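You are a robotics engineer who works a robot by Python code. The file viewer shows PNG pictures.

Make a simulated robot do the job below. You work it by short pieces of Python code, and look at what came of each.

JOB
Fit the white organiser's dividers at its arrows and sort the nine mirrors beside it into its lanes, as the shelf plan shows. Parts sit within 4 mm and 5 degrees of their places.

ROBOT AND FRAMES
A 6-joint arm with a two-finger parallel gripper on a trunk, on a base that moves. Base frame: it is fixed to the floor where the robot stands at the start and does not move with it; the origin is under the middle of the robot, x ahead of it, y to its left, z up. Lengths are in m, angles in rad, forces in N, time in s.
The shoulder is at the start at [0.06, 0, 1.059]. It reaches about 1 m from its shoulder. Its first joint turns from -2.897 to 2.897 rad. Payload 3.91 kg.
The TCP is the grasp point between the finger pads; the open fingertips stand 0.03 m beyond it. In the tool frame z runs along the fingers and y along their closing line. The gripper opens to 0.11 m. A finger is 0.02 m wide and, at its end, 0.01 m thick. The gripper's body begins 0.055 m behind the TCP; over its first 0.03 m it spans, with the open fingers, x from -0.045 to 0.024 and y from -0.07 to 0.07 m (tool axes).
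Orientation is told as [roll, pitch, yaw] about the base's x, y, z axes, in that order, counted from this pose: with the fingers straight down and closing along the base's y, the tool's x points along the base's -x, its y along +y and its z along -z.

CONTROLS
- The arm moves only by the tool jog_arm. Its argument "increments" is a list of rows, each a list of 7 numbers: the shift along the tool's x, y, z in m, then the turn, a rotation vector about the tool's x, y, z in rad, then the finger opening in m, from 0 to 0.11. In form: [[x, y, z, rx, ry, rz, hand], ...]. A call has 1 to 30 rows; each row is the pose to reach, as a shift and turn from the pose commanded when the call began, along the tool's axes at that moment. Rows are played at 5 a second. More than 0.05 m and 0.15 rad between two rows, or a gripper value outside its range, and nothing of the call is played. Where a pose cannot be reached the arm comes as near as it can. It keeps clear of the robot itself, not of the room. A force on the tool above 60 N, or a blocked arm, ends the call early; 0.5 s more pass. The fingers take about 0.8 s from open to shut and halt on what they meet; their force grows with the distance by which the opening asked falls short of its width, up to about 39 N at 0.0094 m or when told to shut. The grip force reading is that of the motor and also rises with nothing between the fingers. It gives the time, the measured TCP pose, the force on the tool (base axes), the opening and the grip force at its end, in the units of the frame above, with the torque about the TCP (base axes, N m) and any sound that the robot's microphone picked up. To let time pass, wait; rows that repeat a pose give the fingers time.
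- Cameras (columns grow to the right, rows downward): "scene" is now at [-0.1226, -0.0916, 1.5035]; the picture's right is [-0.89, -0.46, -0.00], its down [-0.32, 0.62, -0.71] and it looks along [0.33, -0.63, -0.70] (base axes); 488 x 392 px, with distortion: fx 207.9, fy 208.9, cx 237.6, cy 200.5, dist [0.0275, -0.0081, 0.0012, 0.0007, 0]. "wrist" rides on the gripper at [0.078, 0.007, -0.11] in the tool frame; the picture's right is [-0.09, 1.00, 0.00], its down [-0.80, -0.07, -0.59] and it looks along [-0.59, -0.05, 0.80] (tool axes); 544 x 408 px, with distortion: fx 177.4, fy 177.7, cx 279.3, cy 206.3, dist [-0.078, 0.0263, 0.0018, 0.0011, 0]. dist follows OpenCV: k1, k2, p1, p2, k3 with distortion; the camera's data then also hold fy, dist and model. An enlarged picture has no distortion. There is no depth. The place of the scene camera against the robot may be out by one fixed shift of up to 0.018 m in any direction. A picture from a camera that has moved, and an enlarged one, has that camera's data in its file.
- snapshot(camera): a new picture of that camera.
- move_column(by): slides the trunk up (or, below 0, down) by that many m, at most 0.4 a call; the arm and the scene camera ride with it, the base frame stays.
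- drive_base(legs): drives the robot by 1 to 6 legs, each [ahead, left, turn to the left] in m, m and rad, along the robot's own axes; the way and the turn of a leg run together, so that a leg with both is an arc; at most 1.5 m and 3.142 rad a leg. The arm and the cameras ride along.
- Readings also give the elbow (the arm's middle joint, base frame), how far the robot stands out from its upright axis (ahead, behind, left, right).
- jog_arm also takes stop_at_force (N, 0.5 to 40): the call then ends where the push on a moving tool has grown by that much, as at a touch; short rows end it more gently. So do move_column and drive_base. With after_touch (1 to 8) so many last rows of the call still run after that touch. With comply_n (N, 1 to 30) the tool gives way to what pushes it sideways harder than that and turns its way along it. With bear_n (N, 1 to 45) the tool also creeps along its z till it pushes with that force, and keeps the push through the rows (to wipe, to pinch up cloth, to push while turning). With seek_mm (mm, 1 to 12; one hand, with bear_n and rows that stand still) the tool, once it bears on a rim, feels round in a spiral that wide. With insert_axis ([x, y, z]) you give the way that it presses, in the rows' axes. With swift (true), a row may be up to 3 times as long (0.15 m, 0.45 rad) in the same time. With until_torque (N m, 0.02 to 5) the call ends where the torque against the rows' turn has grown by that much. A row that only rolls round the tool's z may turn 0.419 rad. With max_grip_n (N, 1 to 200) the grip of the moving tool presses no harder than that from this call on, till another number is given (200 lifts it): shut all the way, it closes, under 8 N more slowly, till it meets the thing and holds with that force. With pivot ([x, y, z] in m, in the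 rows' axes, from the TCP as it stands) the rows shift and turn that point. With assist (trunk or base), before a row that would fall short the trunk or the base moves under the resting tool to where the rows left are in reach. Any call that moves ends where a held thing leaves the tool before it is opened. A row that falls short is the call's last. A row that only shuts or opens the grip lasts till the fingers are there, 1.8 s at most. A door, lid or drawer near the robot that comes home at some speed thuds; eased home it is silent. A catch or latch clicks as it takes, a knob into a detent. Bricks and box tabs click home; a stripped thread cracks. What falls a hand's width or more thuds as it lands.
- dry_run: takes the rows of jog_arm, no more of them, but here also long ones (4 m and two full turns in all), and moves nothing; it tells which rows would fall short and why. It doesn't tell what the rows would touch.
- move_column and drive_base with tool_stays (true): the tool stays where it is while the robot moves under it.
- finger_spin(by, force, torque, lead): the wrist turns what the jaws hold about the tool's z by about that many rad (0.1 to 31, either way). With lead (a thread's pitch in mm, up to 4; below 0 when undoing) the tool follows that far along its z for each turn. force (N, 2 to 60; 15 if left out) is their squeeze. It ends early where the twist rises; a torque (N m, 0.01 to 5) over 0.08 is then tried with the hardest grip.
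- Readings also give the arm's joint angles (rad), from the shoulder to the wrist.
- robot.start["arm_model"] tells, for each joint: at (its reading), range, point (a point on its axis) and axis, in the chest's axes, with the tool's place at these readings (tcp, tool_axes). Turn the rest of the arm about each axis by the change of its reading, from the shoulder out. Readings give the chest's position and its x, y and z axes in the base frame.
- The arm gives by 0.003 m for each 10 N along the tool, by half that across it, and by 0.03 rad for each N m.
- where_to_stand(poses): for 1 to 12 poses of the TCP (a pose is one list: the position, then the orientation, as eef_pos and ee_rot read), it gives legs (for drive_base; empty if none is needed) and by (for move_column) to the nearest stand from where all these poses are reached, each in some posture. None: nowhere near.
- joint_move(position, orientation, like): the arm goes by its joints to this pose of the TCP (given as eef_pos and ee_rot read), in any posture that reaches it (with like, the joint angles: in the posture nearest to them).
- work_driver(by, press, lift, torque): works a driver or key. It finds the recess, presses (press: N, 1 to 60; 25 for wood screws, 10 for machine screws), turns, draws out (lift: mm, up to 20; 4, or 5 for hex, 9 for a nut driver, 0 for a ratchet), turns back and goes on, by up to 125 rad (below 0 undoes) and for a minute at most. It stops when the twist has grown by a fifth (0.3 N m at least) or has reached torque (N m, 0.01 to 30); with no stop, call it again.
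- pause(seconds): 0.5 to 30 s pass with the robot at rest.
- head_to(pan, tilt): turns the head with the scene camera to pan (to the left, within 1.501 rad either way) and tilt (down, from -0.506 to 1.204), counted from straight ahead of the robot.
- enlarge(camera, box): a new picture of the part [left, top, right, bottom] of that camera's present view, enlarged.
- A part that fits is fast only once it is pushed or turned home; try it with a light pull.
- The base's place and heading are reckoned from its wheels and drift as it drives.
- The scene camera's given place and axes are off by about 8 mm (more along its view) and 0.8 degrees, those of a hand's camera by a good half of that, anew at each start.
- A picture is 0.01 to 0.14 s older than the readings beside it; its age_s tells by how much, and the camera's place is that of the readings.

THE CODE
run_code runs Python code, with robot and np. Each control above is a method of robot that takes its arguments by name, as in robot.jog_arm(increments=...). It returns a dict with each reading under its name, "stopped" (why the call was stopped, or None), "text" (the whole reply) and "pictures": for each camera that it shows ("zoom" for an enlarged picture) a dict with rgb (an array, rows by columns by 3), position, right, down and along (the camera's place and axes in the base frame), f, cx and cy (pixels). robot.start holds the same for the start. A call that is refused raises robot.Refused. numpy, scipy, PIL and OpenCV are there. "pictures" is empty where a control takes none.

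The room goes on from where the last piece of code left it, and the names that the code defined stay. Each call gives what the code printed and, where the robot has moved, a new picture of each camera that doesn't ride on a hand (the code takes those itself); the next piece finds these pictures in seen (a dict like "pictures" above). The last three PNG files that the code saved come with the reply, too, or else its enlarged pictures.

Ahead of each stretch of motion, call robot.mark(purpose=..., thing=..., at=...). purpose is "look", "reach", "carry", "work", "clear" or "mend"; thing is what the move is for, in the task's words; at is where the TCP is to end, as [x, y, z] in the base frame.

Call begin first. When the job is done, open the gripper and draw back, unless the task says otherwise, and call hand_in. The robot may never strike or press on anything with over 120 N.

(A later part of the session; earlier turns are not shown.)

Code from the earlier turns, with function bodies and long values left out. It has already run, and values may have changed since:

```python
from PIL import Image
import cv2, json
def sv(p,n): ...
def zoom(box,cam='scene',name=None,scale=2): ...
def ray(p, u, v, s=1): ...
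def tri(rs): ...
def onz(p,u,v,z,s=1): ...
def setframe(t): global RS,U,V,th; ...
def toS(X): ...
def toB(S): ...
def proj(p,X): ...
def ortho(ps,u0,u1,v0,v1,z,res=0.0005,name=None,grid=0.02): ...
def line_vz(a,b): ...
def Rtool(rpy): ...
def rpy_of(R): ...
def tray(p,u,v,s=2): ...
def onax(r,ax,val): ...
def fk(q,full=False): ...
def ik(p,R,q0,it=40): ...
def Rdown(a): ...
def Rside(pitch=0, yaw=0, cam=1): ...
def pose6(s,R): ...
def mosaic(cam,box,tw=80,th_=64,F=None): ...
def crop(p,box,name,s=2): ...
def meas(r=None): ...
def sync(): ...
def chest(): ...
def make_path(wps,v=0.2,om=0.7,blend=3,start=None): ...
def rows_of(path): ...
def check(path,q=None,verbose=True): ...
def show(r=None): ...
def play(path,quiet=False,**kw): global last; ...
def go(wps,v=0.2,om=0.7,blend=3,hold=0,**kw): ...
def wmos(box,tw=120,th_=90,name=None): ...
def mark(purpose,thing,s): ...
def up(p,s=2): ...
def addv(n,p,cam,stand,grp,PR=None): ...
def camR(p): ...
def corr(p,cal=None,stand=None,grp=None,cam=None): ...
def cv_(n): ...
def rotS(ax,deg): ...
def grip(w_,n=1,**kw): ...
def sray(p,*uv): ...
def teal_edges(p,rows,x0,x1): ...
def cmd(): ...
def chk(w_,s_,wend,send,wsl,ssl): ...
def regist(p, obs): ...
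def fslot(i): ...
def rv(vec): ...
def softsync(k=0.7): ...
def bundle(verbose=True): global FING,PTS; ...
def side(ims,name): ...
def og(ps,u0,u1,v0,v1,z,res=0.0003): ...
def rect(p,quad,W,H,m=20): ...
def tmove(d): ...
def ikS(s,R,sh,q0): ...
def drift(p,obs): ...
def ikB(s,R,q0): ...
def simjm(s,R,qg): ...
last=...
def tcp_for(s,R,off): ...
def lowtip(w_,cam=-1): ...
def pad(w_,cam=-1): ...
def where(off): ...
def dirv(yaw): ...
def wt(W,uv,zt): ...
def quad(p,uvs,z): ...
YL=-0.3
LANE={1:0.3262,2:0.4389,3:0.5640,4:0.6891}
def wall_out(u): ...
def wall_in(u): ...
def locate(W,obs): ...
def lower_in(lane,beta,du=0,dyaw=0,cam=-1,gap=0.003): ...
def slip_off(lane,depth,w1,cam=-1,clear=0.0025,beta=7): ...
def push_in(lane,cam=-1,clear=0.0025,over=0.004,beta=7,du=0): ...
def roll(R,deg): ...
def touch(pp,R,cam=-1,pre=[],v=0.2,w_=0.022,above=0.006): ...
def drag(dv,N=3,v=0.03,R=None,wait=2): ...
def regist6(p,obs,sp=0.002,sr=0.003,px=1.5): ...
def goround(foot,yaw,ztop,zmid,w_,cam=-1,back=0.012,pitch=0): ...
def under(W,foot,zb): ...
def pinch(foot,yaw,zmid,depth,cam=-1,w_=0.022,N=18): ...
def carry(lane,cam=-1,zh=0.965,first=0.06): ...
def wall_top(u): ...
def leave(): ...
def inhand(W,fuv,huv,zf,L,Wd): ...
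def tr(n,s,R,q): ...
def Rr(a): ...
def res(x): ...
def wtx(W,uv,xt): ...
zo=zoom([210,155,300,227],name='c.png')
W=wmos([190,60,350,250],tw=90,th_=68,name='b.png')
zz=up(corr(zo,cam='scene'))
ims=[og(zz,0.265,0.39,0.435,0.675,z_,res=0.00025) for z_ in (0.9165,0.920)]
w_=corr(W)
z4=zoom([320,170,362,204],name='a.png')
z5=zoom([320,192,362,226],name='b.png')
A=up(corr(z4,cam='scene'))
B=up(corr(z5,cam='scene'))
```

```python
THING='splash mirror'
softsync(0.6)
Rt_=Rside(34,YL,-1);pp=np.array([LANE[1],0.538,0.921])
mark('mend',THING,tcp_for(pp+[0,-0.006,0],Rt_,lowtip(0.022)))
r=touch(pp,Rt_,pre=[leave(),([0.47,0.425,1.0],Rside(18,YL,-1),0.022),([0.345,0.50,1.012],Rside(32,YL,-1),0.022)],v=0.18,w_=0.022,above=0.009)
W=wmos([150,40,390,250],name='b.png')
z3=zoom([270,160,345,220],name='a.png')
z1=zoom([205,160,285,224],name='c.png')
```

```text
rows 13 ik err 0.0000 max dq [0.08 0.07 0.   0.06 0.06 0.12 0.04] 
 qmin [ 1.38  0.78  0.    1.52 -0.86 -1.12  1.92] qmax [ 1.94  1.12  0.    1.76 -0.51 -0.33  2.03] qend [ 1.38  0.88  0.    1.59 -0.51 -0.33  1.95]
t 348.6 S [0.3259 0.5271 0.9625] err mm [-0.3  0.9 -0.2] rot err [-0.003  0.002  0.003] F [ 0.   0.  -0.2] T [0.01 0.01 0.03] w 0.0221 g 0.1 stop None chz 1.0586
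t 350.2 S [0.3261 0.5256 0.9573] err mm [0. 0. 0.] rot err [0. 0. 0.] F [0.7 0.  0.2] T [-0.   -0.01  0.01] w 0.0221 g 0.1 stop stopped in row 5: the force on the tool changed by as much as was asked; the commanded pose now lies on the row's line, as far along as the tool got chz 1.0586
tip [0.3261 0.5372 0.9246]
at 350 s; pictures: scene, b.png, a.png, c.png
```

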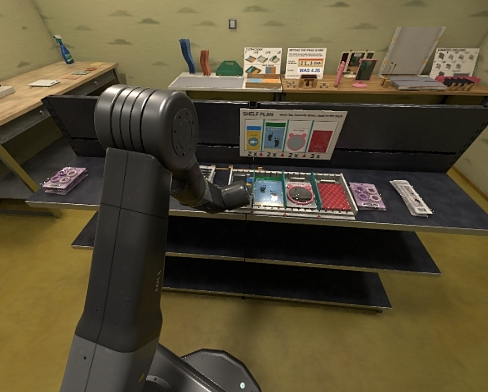

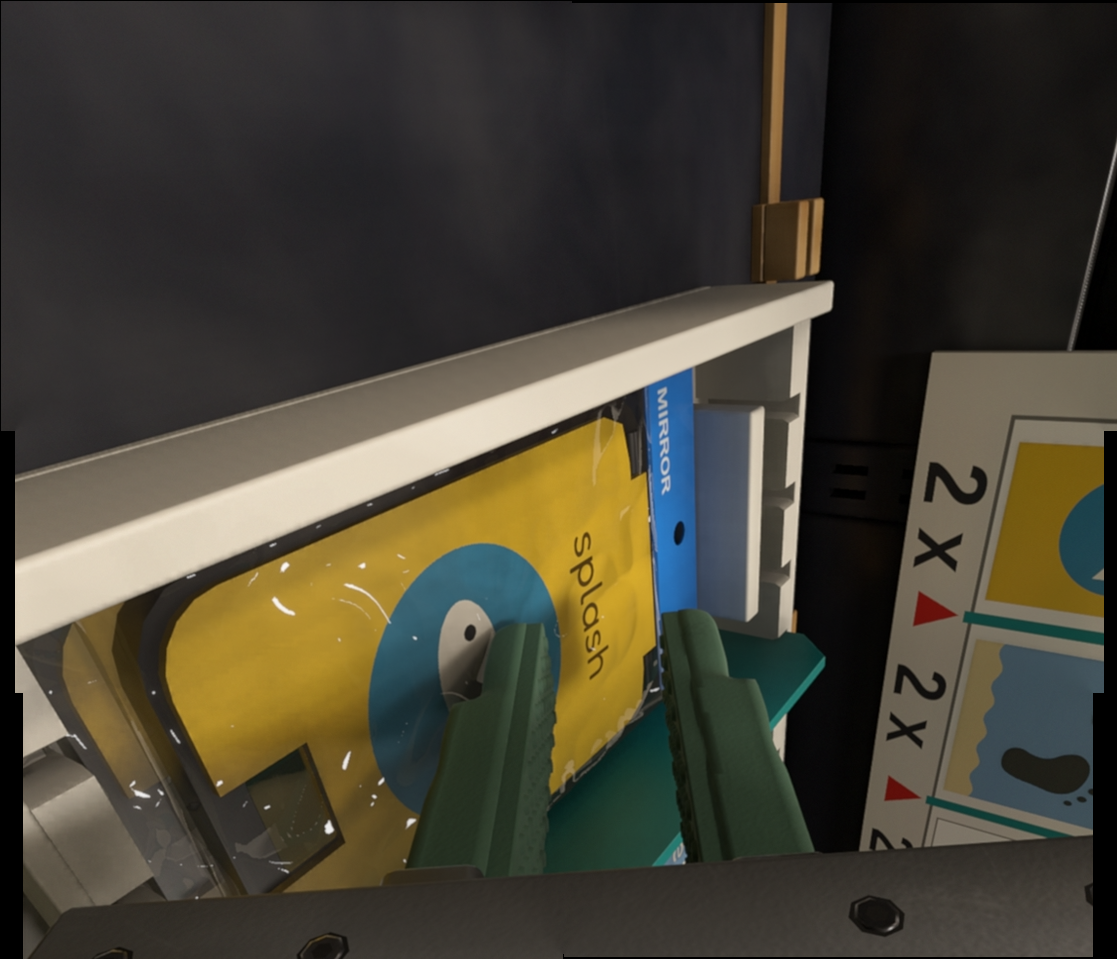

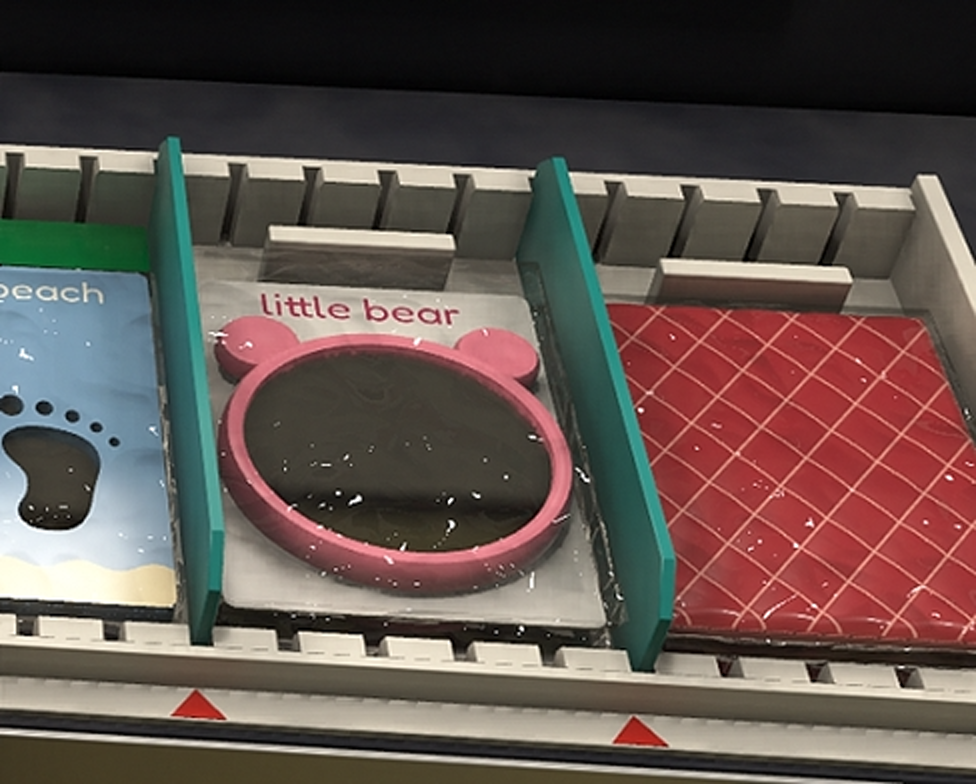

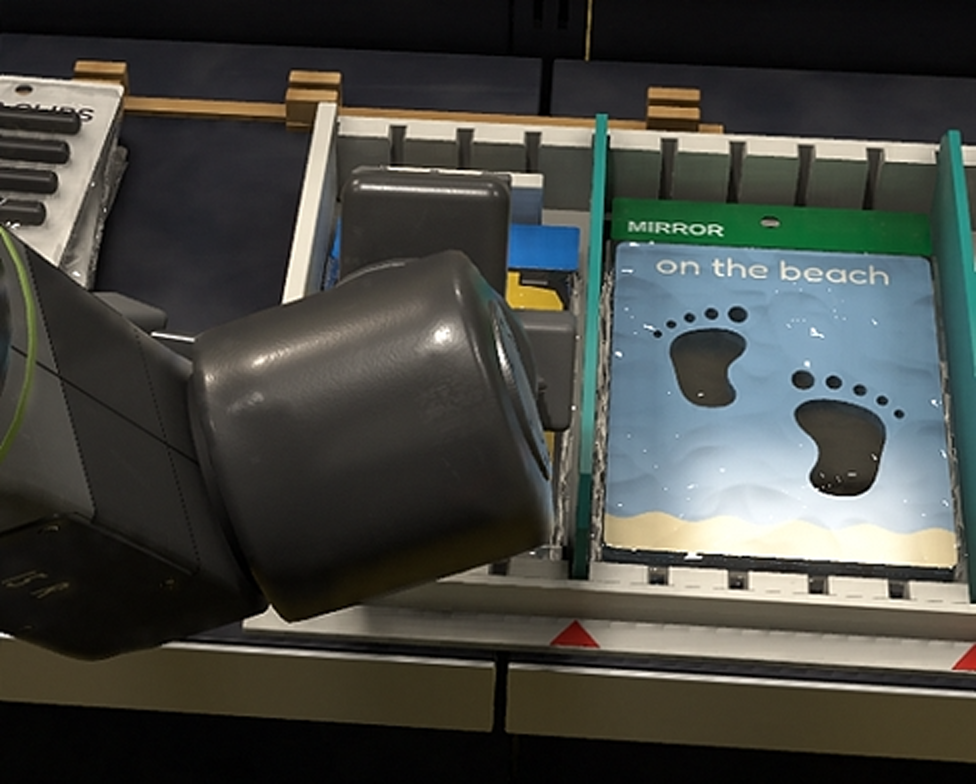

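```python
w_=corr(W);zz=up(corr(z1,cam='scene'));z3u=up(corr(z3,cam='scene'));zou=up(corr(zo,cam='scene'))
print('wall',toS(onz(w_,152,876,0.9173)).round(4),toS(onz(w_,20,645,0.9173)).round(4))
for n,a,b in [('eye',(470,632),(310,408)),('hole',(679,532),(358,267)),('latch',(218,795),(302,514)),('stop TFL',(753,408),(287,215))]:
    X,e=tri([ray(w_,*a),ray(zou,*b)]);print(n,toS(X).round(4),round(e,4))
print('lower yellow',toS(onz(w_,130,800,0.912)).round(4),'upper yellow',toS(onz(w_,218,795,0.921)).round(4))
print('hdr BR',toS(onz(zz,578,227,0.917)).round(4))
print('bear');Q=quad(z3u,[(223,603),(608,630),(523,296),(196,279)],0.9195);print(Q.round(4),'stop',toS(onz(z3u,269,239,0.9337)).round(4),toS(onz(z3u,455,247,0.9337)).round(4),'wall',toS(onz(z3u,400,637,0.918)).round(4))
W0=W;z10=z1
r=drag(np.array([0,-0.006,0]),N=4,v=0.008,wait=4)
print(where(lowtip(0.022)))
W=wmos([150,40,390,250],name='b.png')
z1=zoom([205,160,285,224],name='c.png')
```

```text
wall [0.3219 0.4607 0.9173] [0.2848 0.4616 0.9173]
eye [0.3146 0.5303 0.9203] 0.0008
hole [0.3273 0.6236 0.9142] 0.0006
latch [0.3157 0.474  0.92  ] 0.0012
stop TFL [0.2968 0.6369 0.9296] 0.0001
lower yellow [0.3126 0.4647 0.912 ] upper yellow [0.3141 0.4727 0.921 ]
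hdr BR [0.3704 0.6311 0.917 ]
bear
foot [0.5635 0.4688 0.9195] head [0.5653 0.6187 0.9195] len 0.1500 wid 0.1085 yaw -0.68 -0.63
[[0.5083 0.4698 0.9195]
 [0.6187 0.4678 0.9195]
 [0.6185 0.6186 0.9195]
 [0.512  0.6189 0.9195]] stop [0.5339 0.624  0.9337] [0.5942 0.6246 0.9337] wall [0.5587 0.4616 0.918 ]
t 352.3 S [0.3262 0.5208 0.9565] err mm [ 0.1  1.2 -0.8] rot err [ 0.01 -0.   -0.  ] F [1.  3.3 3.1] T [ 0.16 -0.02  0.07] w 0.0218 g 0.1 stop None chz 1.0587
[0.3261 0.5328 0.9239]
at 352 s; pictures: scene, b.png, c.png
```

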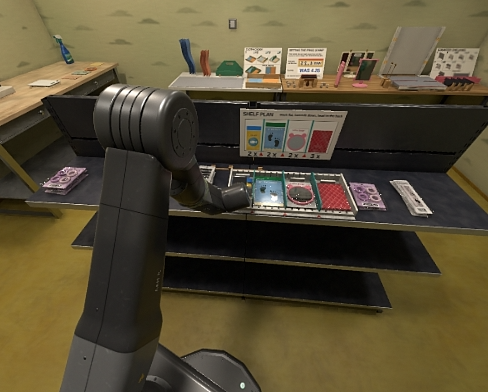

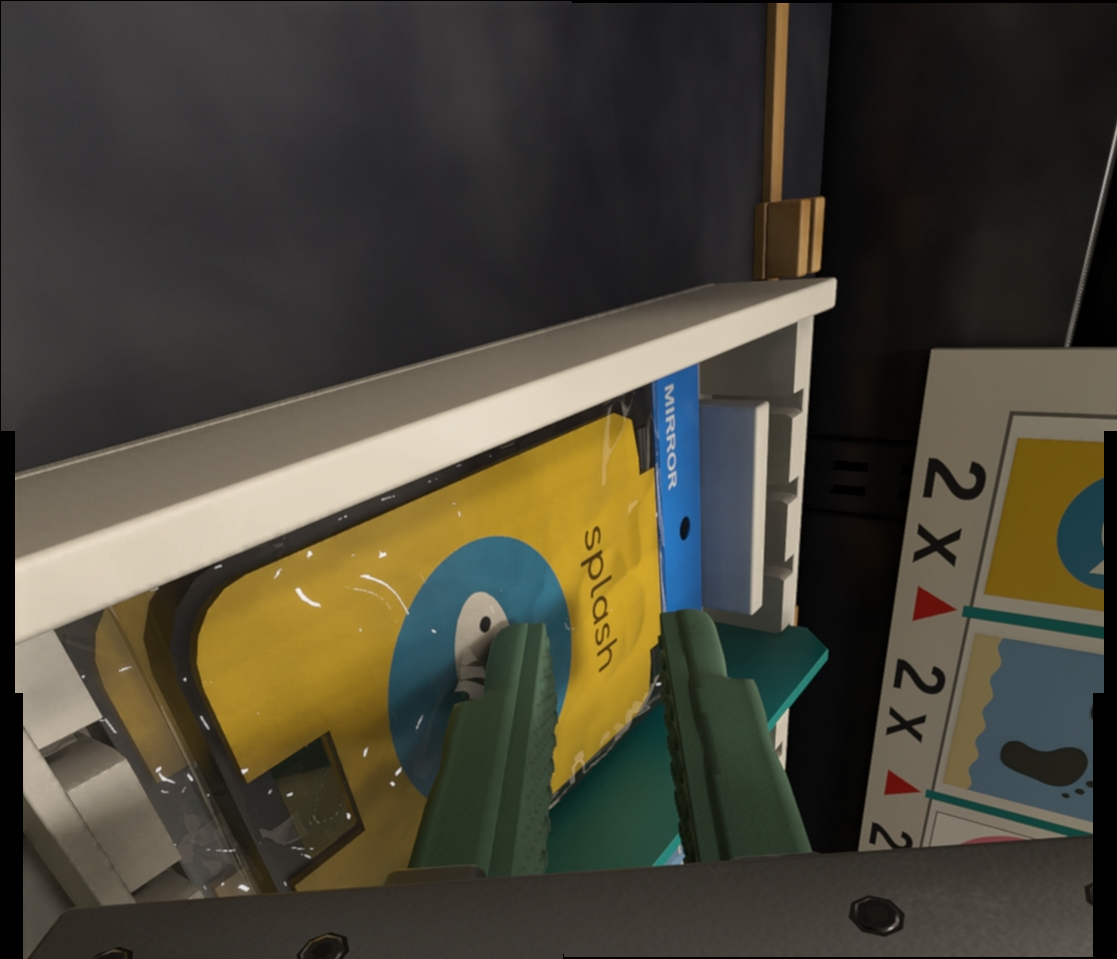

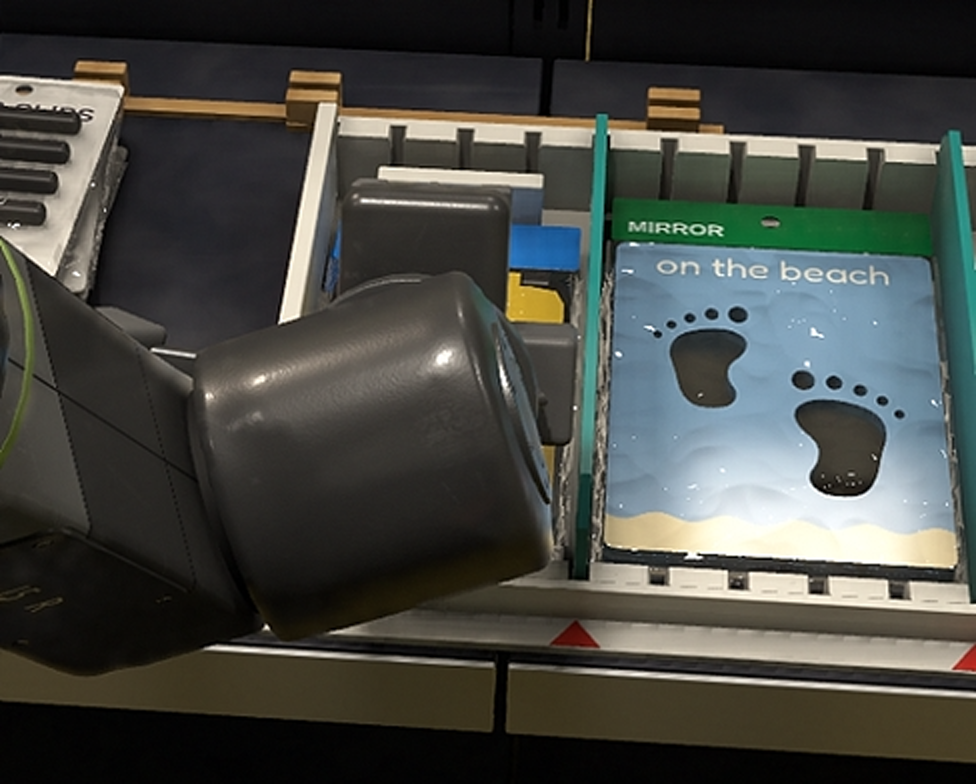

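```python
print(last['text'])
Wf=wmos([135,160,235,250],tw=50,th_=38,name='a.png')
Wh=wmos([275,110,335,190],tw=45,th_=34,name='b.png')
zh=zoom([240,170,262,188],name='c.png')
```

```text
clock: 352.3
eef_pos: [-0.0995, -0.6064, 0.9565]
ee_rot: [0.984, 0.002, -2.747]
contact_force: [0.3, -3.4, 3.1]
ft_torque: [-0.16, -0.04, 0.07]
width: 0.0218
grasp_force: 0.1
joint angles: [1.386, 0.887, 0.0, 1.606, -0.492, -0.367, 1.922]
elbow: [-0.1465, -0.2368, 1.3693]
joints allow a turn about the tool's z of: [1.047, -4.887]
trunk travel left (down, up): [-0.474, 0.066]
robot x, y, heading: [-0.2647, 0.0589, 0.003]
stands out: [0.28, 0.28, 0.28, 0.703]
chest position: [-0.2641, 0.0564, 1.0587]
chest axes: [[1.0, 0.004, 0.0001], [-0.004, 1.0, 0.0021], [-0.0001, -0.0021, 1.0]]
head pan, tilt: [-1.089, 0.773]
at 352 s; pictures: a.png, b.png, c.png
```

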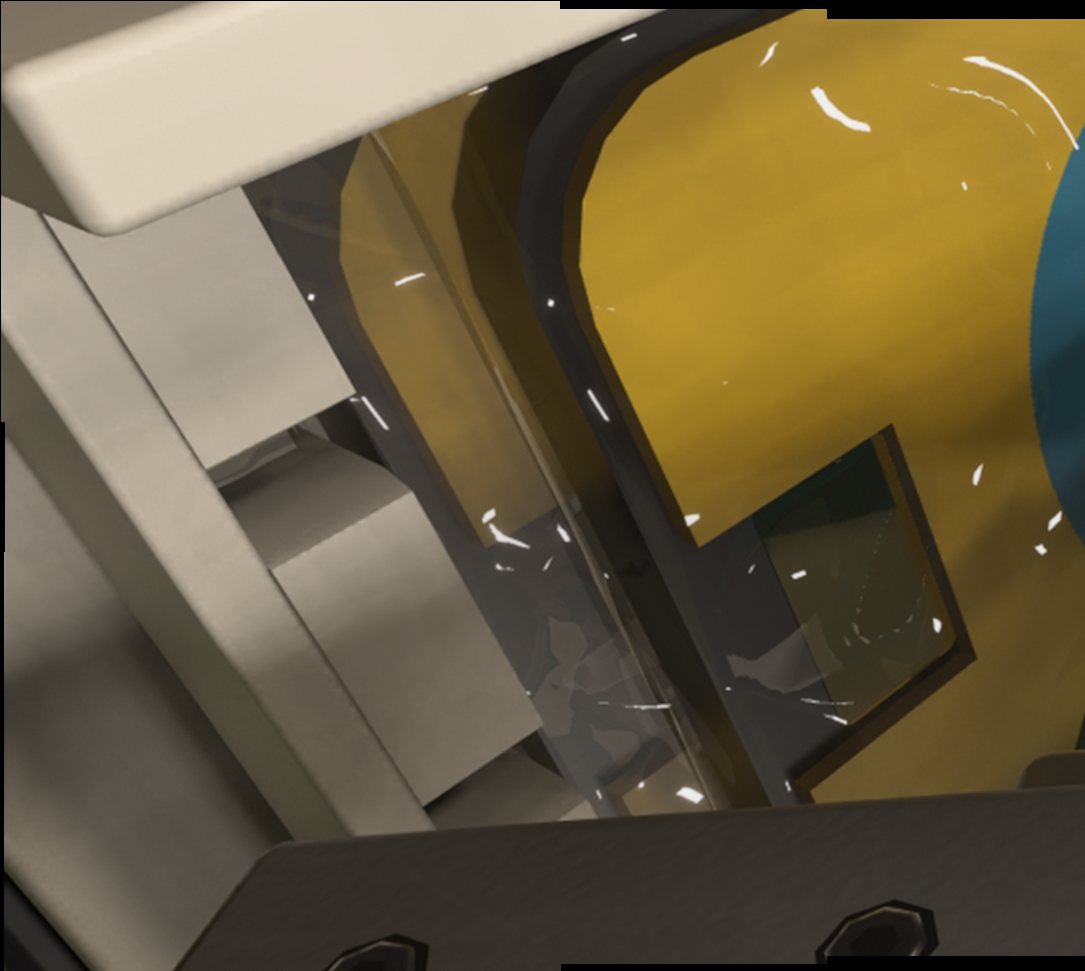

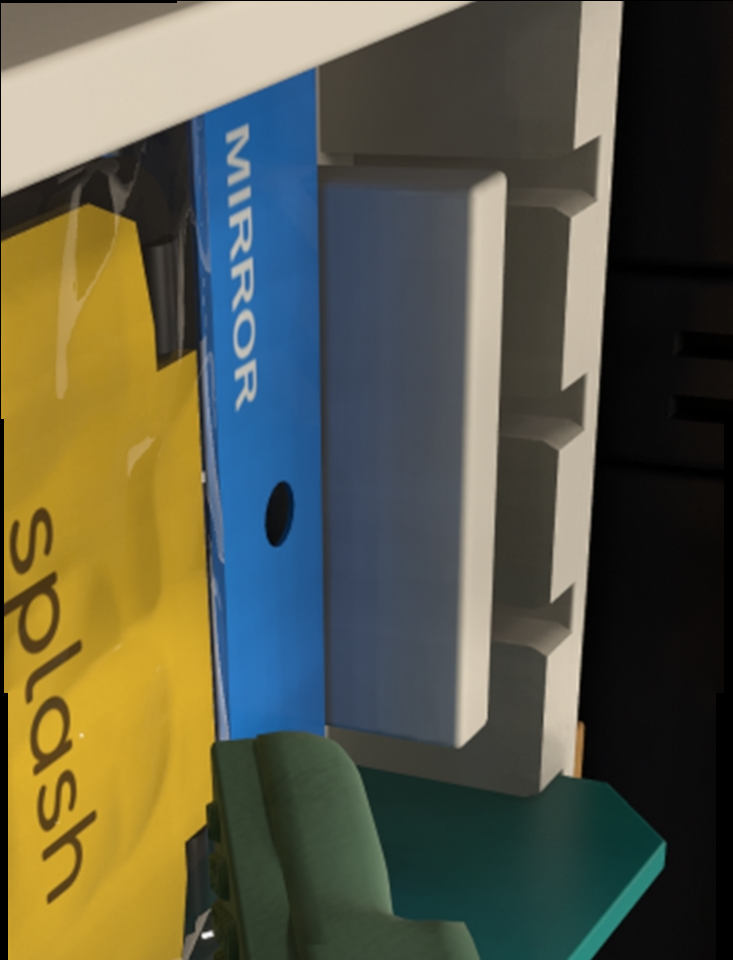

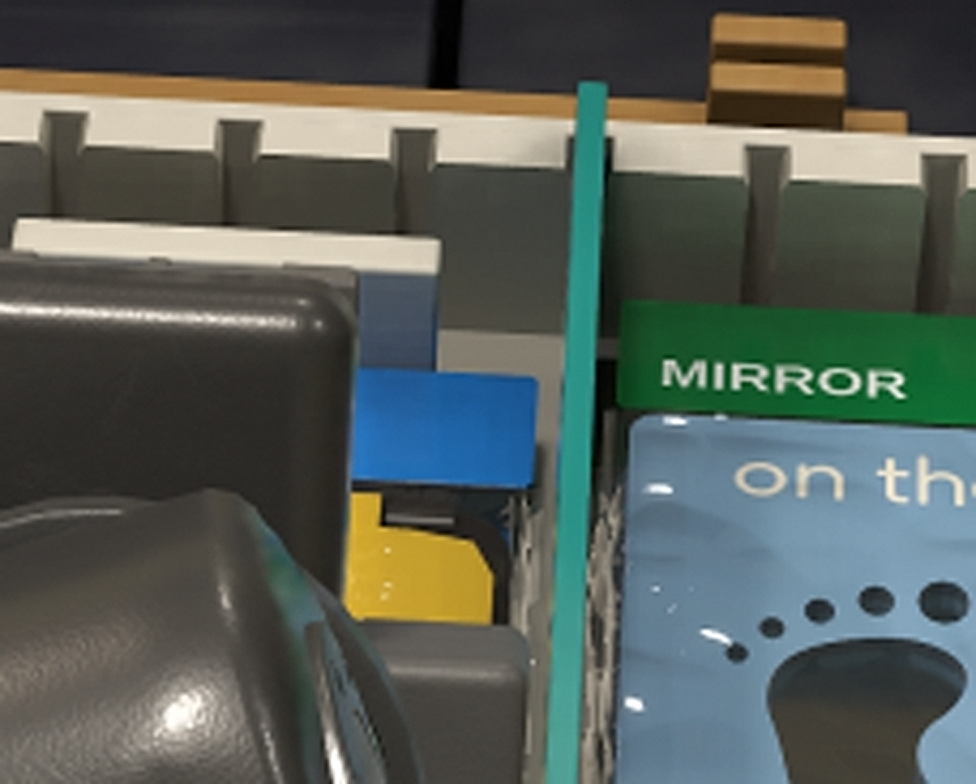

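```python
w_=corr(Wf)
for n,uv,z_ in [('rib',(413,492),0.9173),('rib',(542,722),0.9173),('rib',(241,186),0.9173),('rib',(356,392),0.9173),('upper latch',(699,546),0.9203),('upper latch R',(810,788),0.9203),('lower latch',(485,547),0.9118),('lower latch R',(623,795),0.9118),('upper bag',(372,135),0.9163),('upper bag',(715,808),0.9163),('upper black',(640,535),0.918),('upper yellow',(596,328),0.9203),('lower yellow',(358,322),0.9118)]:
    print(n,toS(onz(w_,*uv,z_)).round(4),toS(onz(w_,*uv,z_+0.001)).round(4))
w_=corr(Wh);zz=up(corr(zh,cam='scene'))
for z_ in (0.931,0.9325,0.934): print(z_,'stop wrist',toS(onz(w_,478,180,z_)).round(4),toS(onz(w_,458,747,z_)).round(4),'scene',toS(onz(zz,439,274,z_)).round(4))
for z_ in (0.915,0.9165): print(z_,'hdr wrist',toS(onz(w_,322,500,z_)).round(4),'scene',toS(onz(zz,537,378,z_)).round(4))
print('back wall foot',toS(onz(zz,500,333,0.903)).round(4))
```

```text
rib [0.3043 0.4615 0.9173] [0.3038 0.4612 0.9183]
rib [0.3222 0.4613 0.9173] [0.3215 0.461  0.9183]
rib [0.2851 0.4616 0.9173] [0.2847 0.4613 0.9183]
rib [0.2975 0.4615 0.9173] [0.2971 0.4612 0.9183]
upper latch [0.3158 0.4737 0.9203] [0.3151 0.4732 0.9213]
upper latch R [0.3377 0.4735 0.9203] [0.3368 0.4731 0.9213]
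lower latch [0.3128 0.4651 0.9118] [0.3123 0.4648 0.9128]
lower latch R [0.3349 0.4651 0.9118] [0.3341 0.4648 0.9128]
upper bag [0.2856 0.4688 0.9163] [0.2853 0.4684 0.9173]
upper bag [0.3371 0.4686 0.9163] [0.3363 0.4682 0.9173]
upper black [0.3142 0.4715 0.918 ] [0.3136 0.4711 0.919 ]
upper yellow [0.2993 0.4736 0.9203] [0.2989 0.4732 0.9213]
lower yellow [0.2964 0.465  0.9118] [0.296  0.4647 0.9128]
0.931 stop wrist [0.2971 0.6352 0.931 ] [0.3576 0.6338 0.931 ] scene [0.3568 0.6349 0.931 ]
0.9325 stop wrist [0.2963 0.6318 0.9325] [0.3558 0.6304 0.9325] scene [0.3568 0.6329 0.9325]
0.934 stop wrist [0.2955 0.6284 0.934 ] [0.354 0.627 0.934] scene [0.3569 0.631  0.934 ]
0.915 hdr wrist [0.3297 0.6316 0.915 ] scene [0.3713 0.6328 0.915 ]
0.9165 hdr wrist [0.3285 0.6288 0.9165] scene [0.3713 0.631  0.9165]
back wall foot [0.3657 0.6577 0.903 ]
at 352 s; pictures: none, as the robot has not moved
```

```python
Wf0=Wf;zh0=zh
mark('mend',THING,cmd()+[0.002,0.0045,0])
r=drag(np.array([0.002,0.0045,0]),N=4,v=0.006,wait=2)
print(where(lowtip(0.022)))
Wf=wmos([135,160,235,250],tw=50,th_=38,name='a.png')
zh=zoom([240,170,262,188],name='c.png')
```

```text
t 353.8 S [0.327  0.5212 0.9553] err mm [-1.1 -2.9 -0.7] rot err [ 0.001  0.002 -0.   ] F [-1.7 -2.2  4.3] T [-0.06  0.05 -0.01] w 0.0221 g 0.0 stop None chz 1.0586
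[0.3269 0.5329 0.9226]
at 354 s; pictures: scene, a.png, c.png
```

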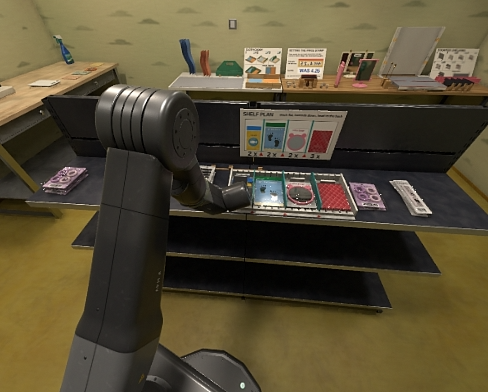

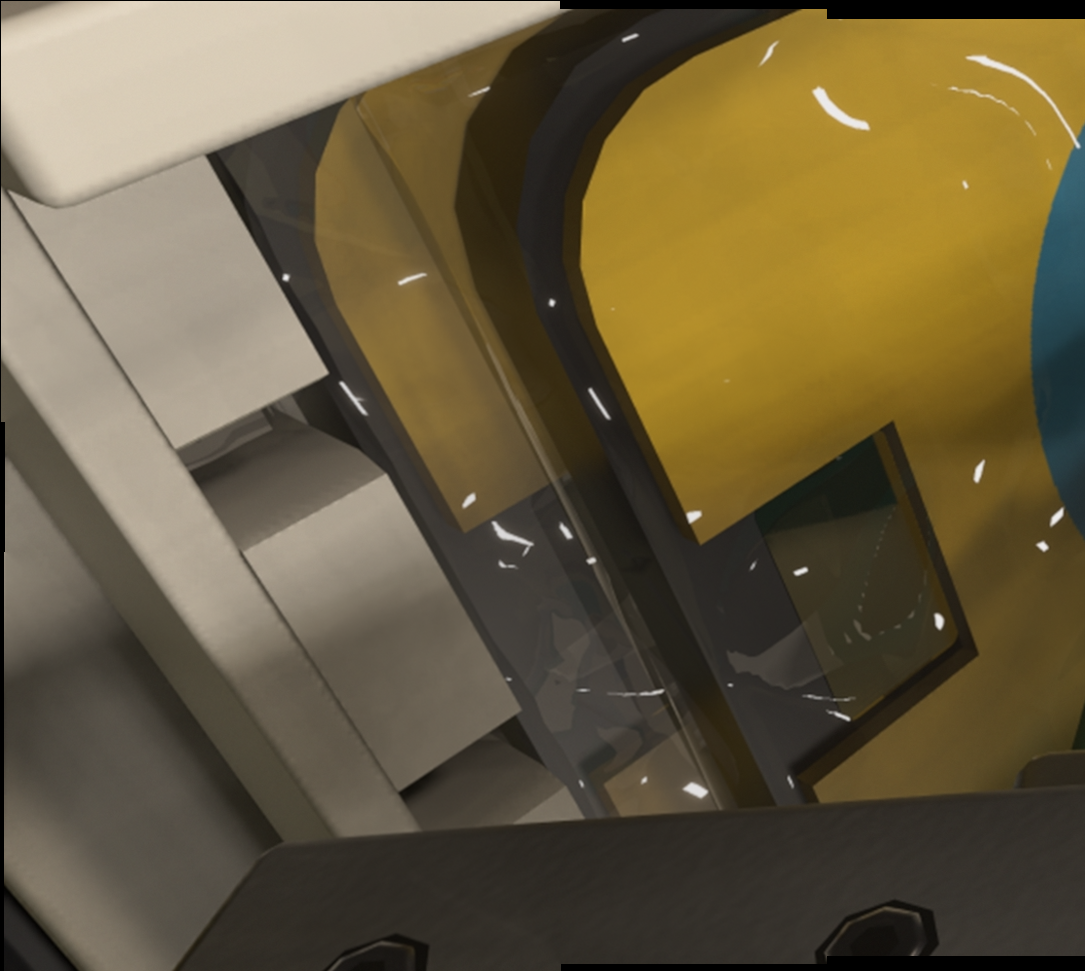

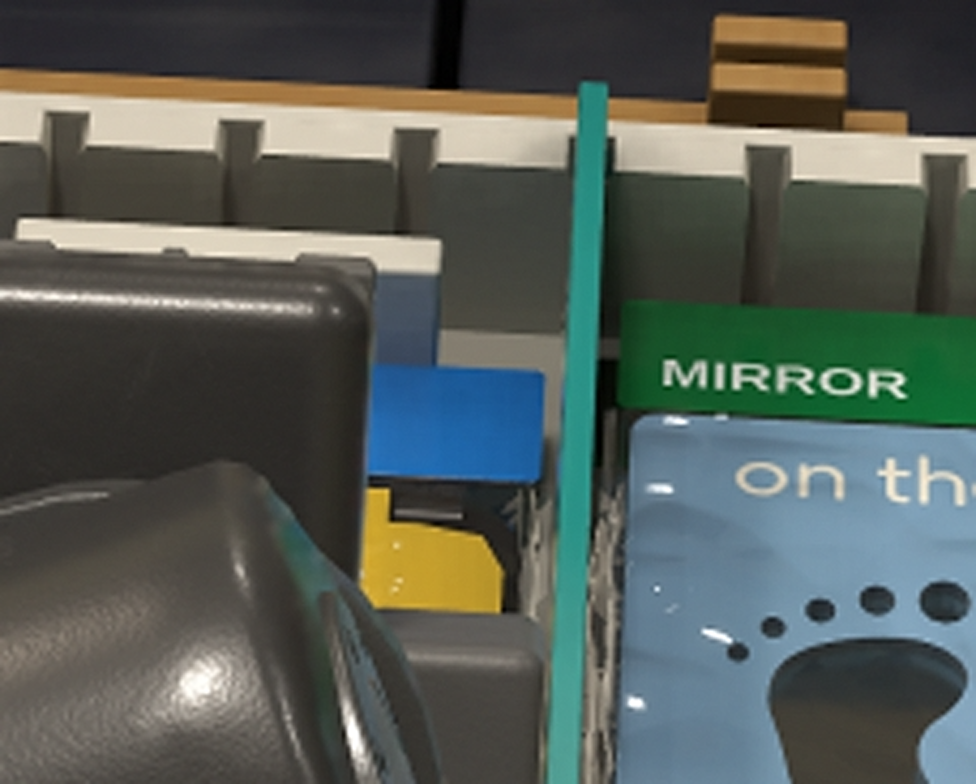

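```python
softsync(0.6)
off_=lowtip(0.022);pp=np.array([LANE[1]+0.0005,0.490,0.9235])
mark('mend',THING,tcp_for(pp+[-0.001,-0.006,0],Rt_,off_))
r=go([(cmd()+[0,-0.001,0.007],None,None,0.03),(tcp_for(pp+[0,0.002,0.007],Rt_,off_),Rt_,None,0.07),(tcp_for(pp+[0,0,0.0035],Rt_,off_),Rt_,None,0.02)],blend=2)
print(where(off_));softsync(0.8)
r=go([(tcp_for(pp+[0,0,-0.005],Rt_,off_),Rt_,None)],v=0.012,blend=1,stop_at_force=3)
print(where(off_))
Wf1=wmos([190,130,290,220],tw=50,th_=38,name='b.png')
r=drag(np.array([-0.0015,-0.0078,0]),N=7,v=0.04,wait=4)
print(where(off_))
Wf=wmos([190,130,290,220],tw=50,th_=38,name='a.png')
zh=zoom([222,168,262,200],name='c.png')
```

```text
t 355.7 S [0.328  0.4775 0.9591] err mm [ 1.3 -0.7 -0.6] rot err [-0.002  0.002  0.003] F [0.1 0.4 0. ] T [-0.   -0.01 -0.03] w 0.0221 g 0.0 stop None chz 1.058
[0.3279 0.4892 0.9264]
t 356.8 S [0.326  0.4785 0.9563] err mm [0. 0. 0.] rot err [0. 0. 0.] F [ 0.2  0.2 -0.9] T [0.   0.01 0.02] w 0.0221 g 0.0 stop stopped in row 3: the force on the tool changed by as much as was asked; the commanded pose now lies on the row's line, as far along as the tool got chz 1.0579
[0.326  0.4902 0.9236]
t 358.5 S [0.3244 0.4723 0.9565] err mm [-0.1  1.6  0.2] rot err [ 0.015 -0.009 -0.002] F [0.9 4.3 4.5] T [ 0.22  0.05 -0.08] w 0.0212 g 0.0 stop None chz 1.058
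[0.3247 0.4845 0.924 ]
at 359 s; pictures: scene, b.png, a.png, c.png
```

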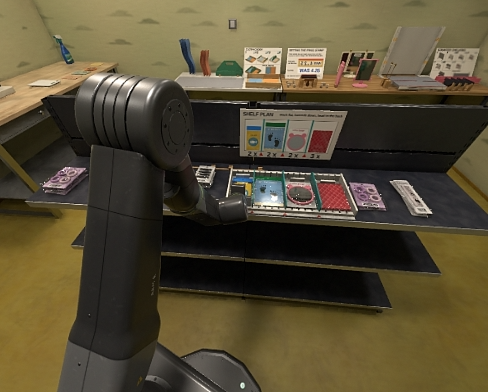

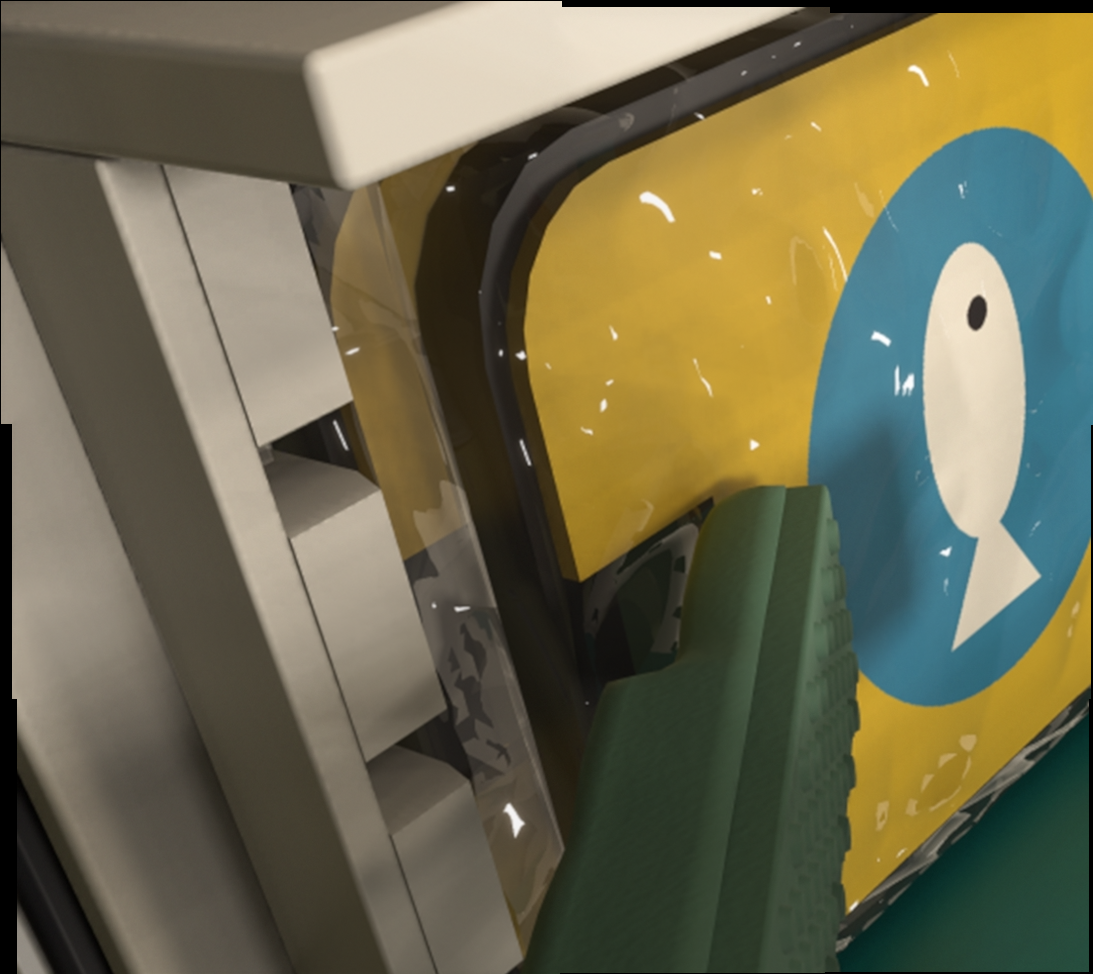

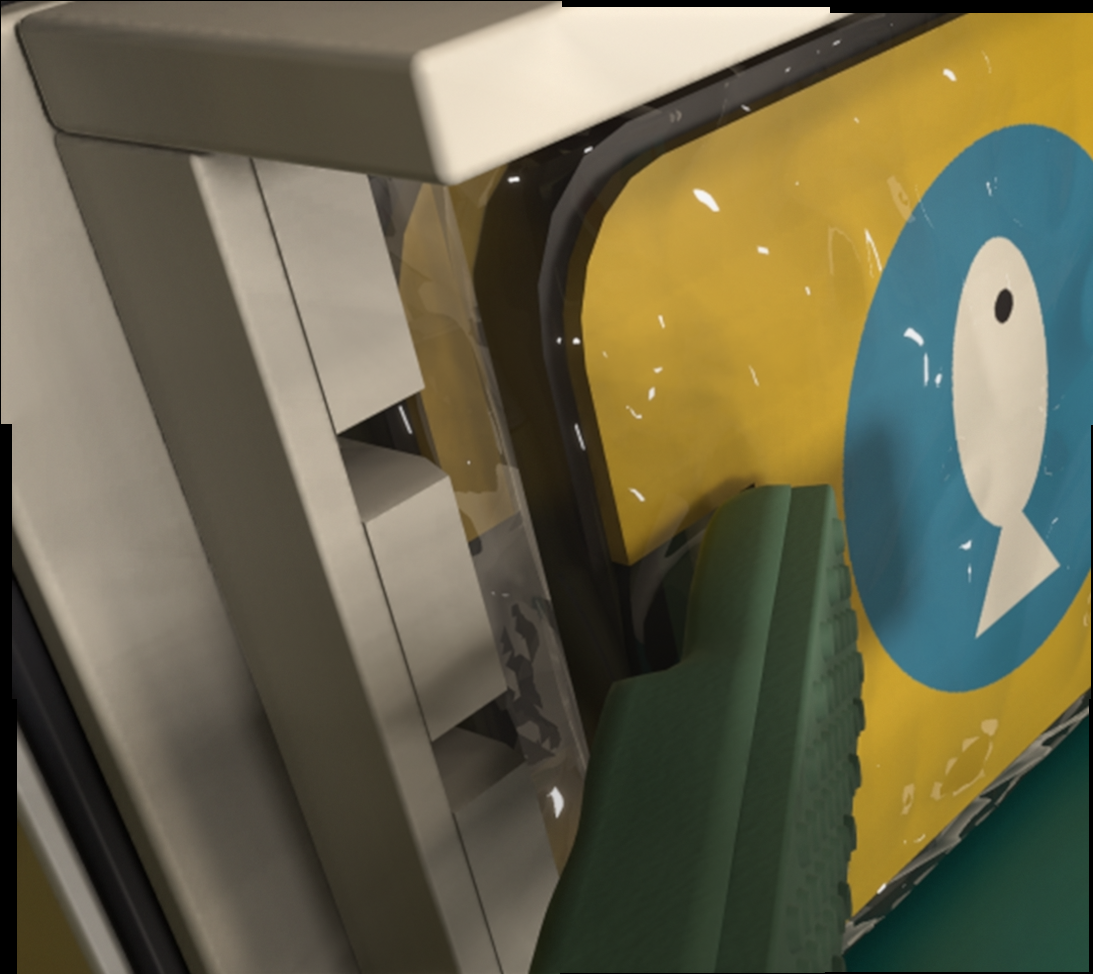

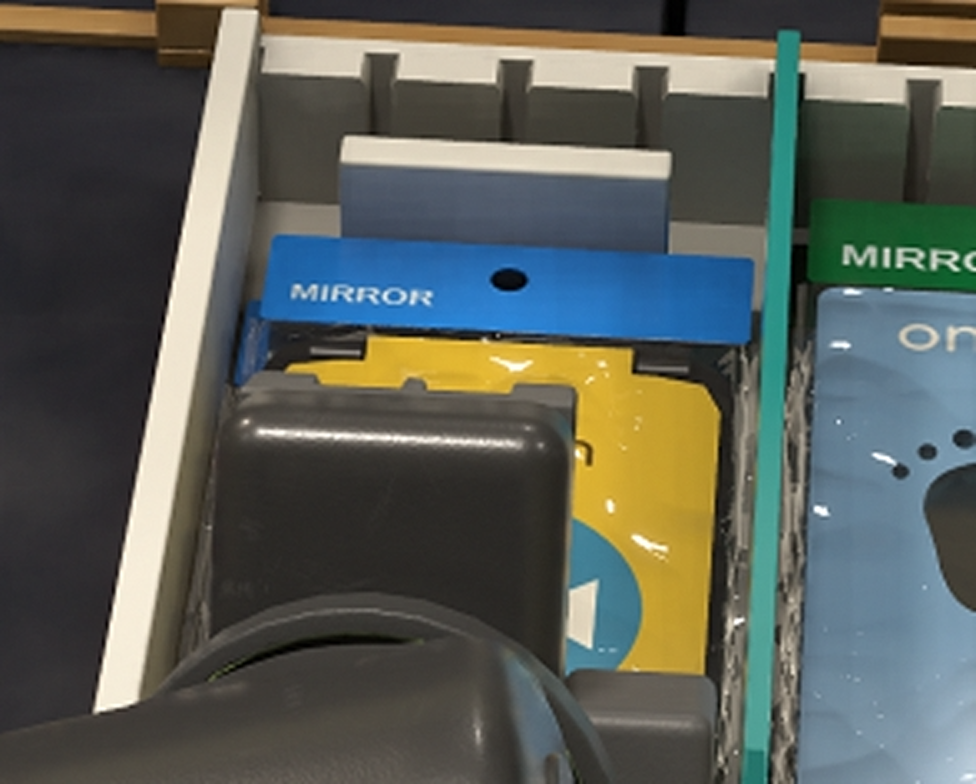

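```python
Wc=wmos([215,140,255,215],tw=40,th_=30)
def enh(im,s=1.5):
    lab=cv2.cvtColor(im,cv2.COLOR_RGB2LAB);lab[...,0]=cv2.createCLAHE(4,(4,6)).apply(lab[...,0]);o=cv2.cvtColor(lab,cv2.COLOR_LAB2RGB)
    return cv2.resize(o,None,fx=s,fy=s,interpolation=cv2.INTER_CUBIC)
side([enh(Wc['rgb'],1.4),enh(Wf0['rgb'][100:830,180:760],1.5)],'a.png')
pics=[(k,v) for k,v in globals().items() if isinstance(v,dict) and 'rgb' in v and 'position' in v]
print([(k,v['rgb'].shape[:2]) for k,v in pics])
th=[]
for k,v in pics:
    t=cv2.resize(v['rgb'],(200,160));cv2.putText(t,k,(3,14),0,0.5,(0,255,255),1);th.append(t)
while len(th)%7: th.append(np.zeros((160,200,3),np.uint8))
Image.fromarray(np.vstack([np.hstack(th[i:i+7]) for i in range(0,len(th),7)])).save('b.png')
```

```text
[('z1', (392, 488)), ('z2', (392, 488)), ('z3', (392, 488)), ('z', (392, 488)), ('za', (392, 488)), ('zb', (392, 488)), ('zc', (392, 488)), ('w0', (408, 544)), ('s0', (392, 488)), ('wa', (410, 544)), ('wb', (410, 544)), ('wc', (410, 544)), ('o1', (392, 488)), ('o2', (392, 488)), ('o3', (392, 488)), ('d1', (392, 488)), ('d2', (392, 488)), ('g1', (392, 488)), ('g2', (410, 544)), ('g3', (410, 544)), ('S0', (1062, 2687)), ('W0', (959, 1117)), ('S1', (1153, 2552)), ('W1', (1158, 1453)), ('c1', (650, 1100)), ('c2', (1000, 1200)), ('W2', (409, 543)), ('S2', (796, 974)), ('w2', (1072, 1476)), ('s2', (796, 974)), ('C1', (650, 1100)), ('W3', (1002, 845)), ('W4', (1122, 1956)), ('S4', (671, 791)), ('k1', (600, 1320)), ('k2', (360, 1200)), ('k3', (320, 1540)), ('w4', (1122, 1956)), ('s4', (671, 791)), ('K2', (360, 1200)), ('K3', (320, 1540)), ('B', (784, 976)), ('W5', (648, 1064)), ('S5', (391, 487)), ('w5', (648, 1064)), ('s5', (782, 974)), ('W6', (648, 1064)), ('w6', (648, 1064)), ('s6', (784, 976)), ('W7', (1111, 1382)),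 ('w7', (1111, 1382)), ('W8', (648, 1064)), ('w8', (648, 1064)), ('s8', (784, 976)), ('W9', (648, 1064)), ('w9', (648, 1064)), ('s9', (784, 976)), ('W', (959, 1117)), ('w_', (960, 733)), ('W8b', (410, 1088)), ('wb_', (410, 1088)), ('zz', (784, 976)), ('zw', (408, 544)), ('W10', (1120, 1943)), ('SA', (655, 1336)), ('sa', (655, 1336)), ('zb2', (392, 488)), ('W11', (1113, 1221)), ('w11', (1113, 1221)), ('W12', (1113, 1221)), ('W13', (1113, 1221)), ('W14', (1117, 1482)), ('w14', (1117, 1482)), ('W15', (1117, 1482)), ('w15', (1117, 1482)), ('ww', (408, 544)), ('S20', (675, 2128)), ('s20', (675, 1128)), ('W16', (1115, 1562)), ('W17', (959, 1117)), ('W18', (1149, 1003)), ('zs', (784, 976)), ('W19', (1152, 1003)), ('W20', (867, 1071)), ('zl3', (784, 976)), ('w20', (867, 1071)), ('zA', (784, 976)), ('zB', (784, 976)), ('z0', (392, 488)), ('W21', (950, 1100)), ('w21', (950, 1100)), ('W22', (1033, 705)), ('W23', (1152, 1003)), ('z4', (392, 488)), ('z4s', (784, 976)), ('zA_new', (392, 488)), ('zo', (392, 488)), ('z5', (392, 488)), ('A', (784, 976)), ('z3u', (784, 976)), ('zou', (784, 976)), ('z10', (392, 488)), ('Wf', (974, 1093)), ('Wh', (960, 733)), ('zh', (392, 488)), ('Wf0', (971, 1085)), ('zh0', (392, 488)), ('Wf1', (974, 1093)), ('Wc', (951, 548))]
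at 359 s; pictures: a.png
```

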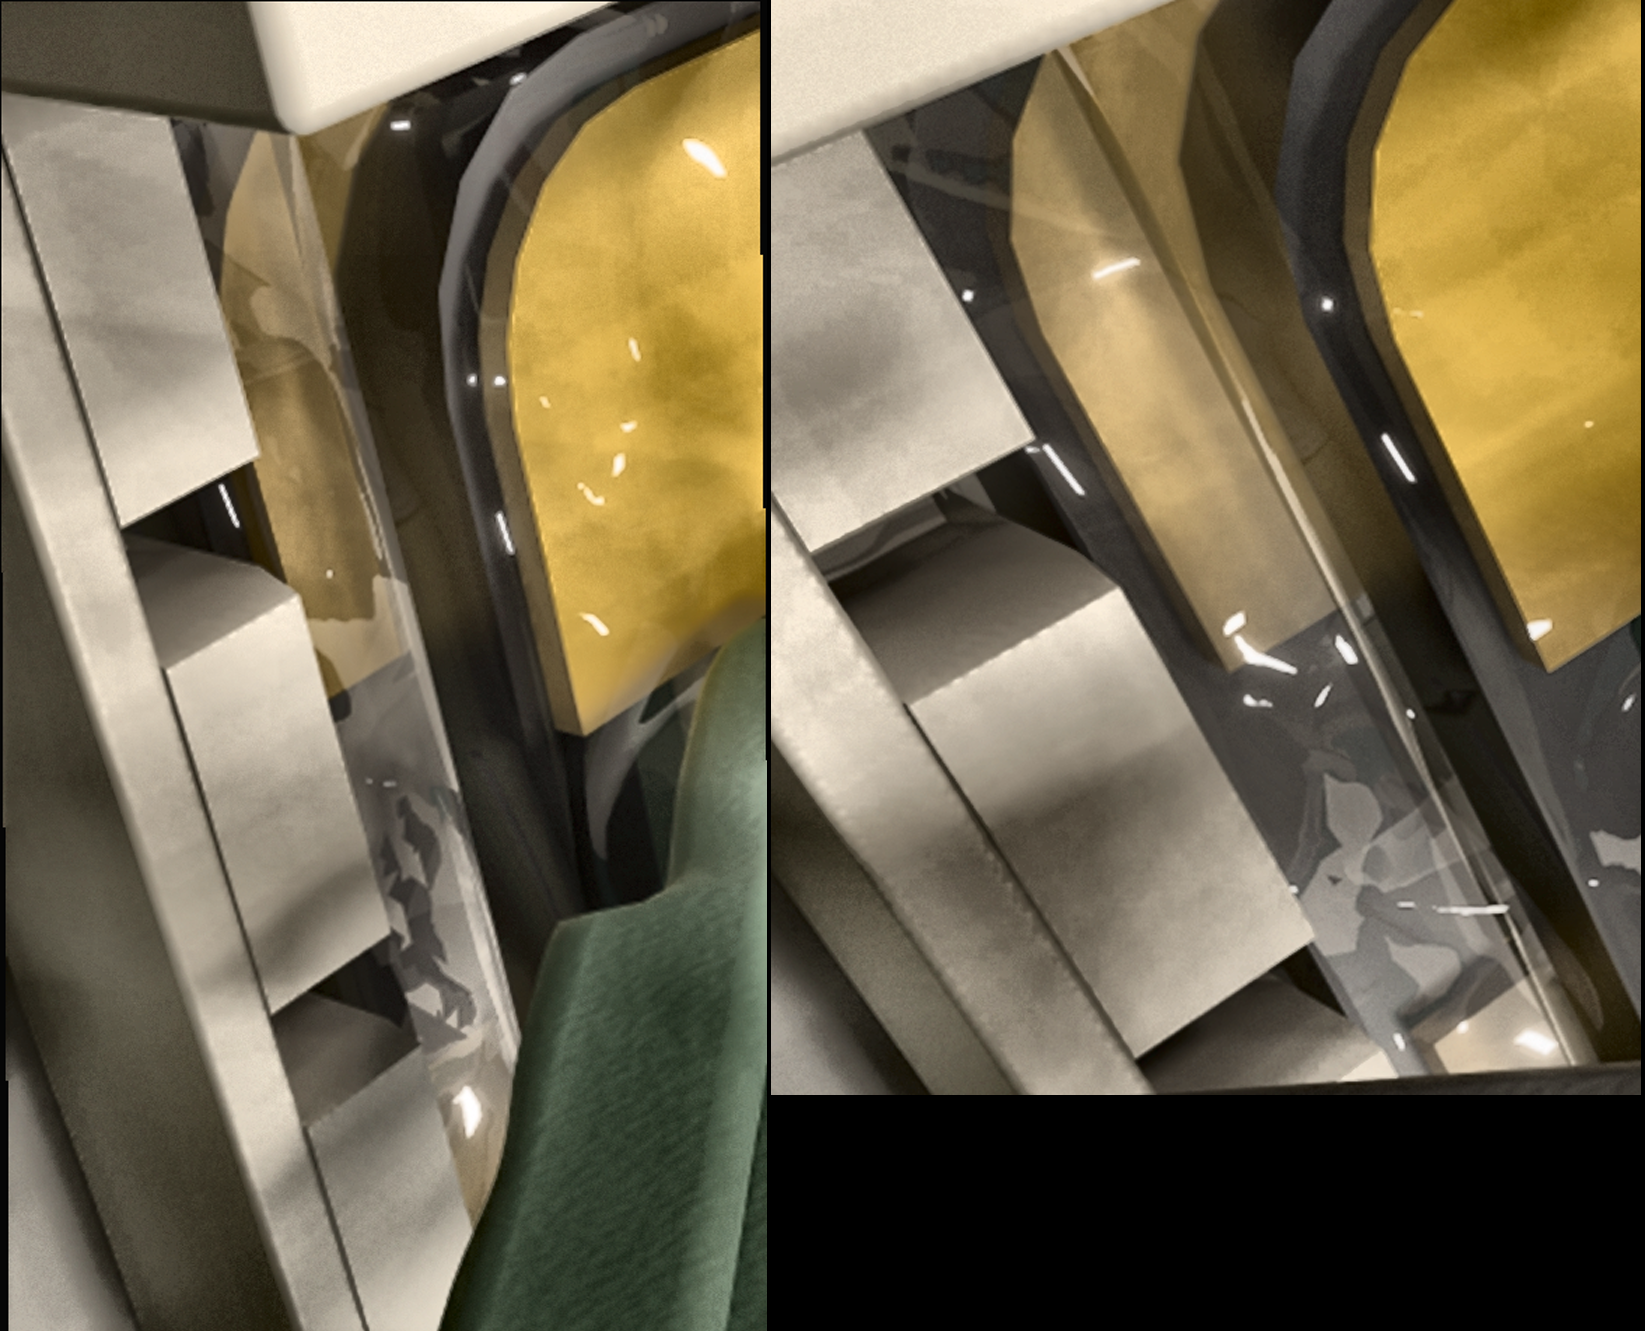

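```python
th=[]
for k in ['W10','W11','W12','W13','W14','W15','W16','W17','W18','W19','W20','W21','W22','W23','zs','zl3','zB','z4s','S20','SA']:
    t=cv2.resize(globals()[k]['rgb'],(300,270),interpolation=cv2.INTER_AREA);cv2.putText(t,k,(3,18),0,0.6,(0,255,255),2);th.append(t)
Image.fromarray(np.vstack([np.hstack(th[i:i+5]) for i in range(0,20,5)])).save('a.png')
```

```text
at 359 s; pictures: a.png
```

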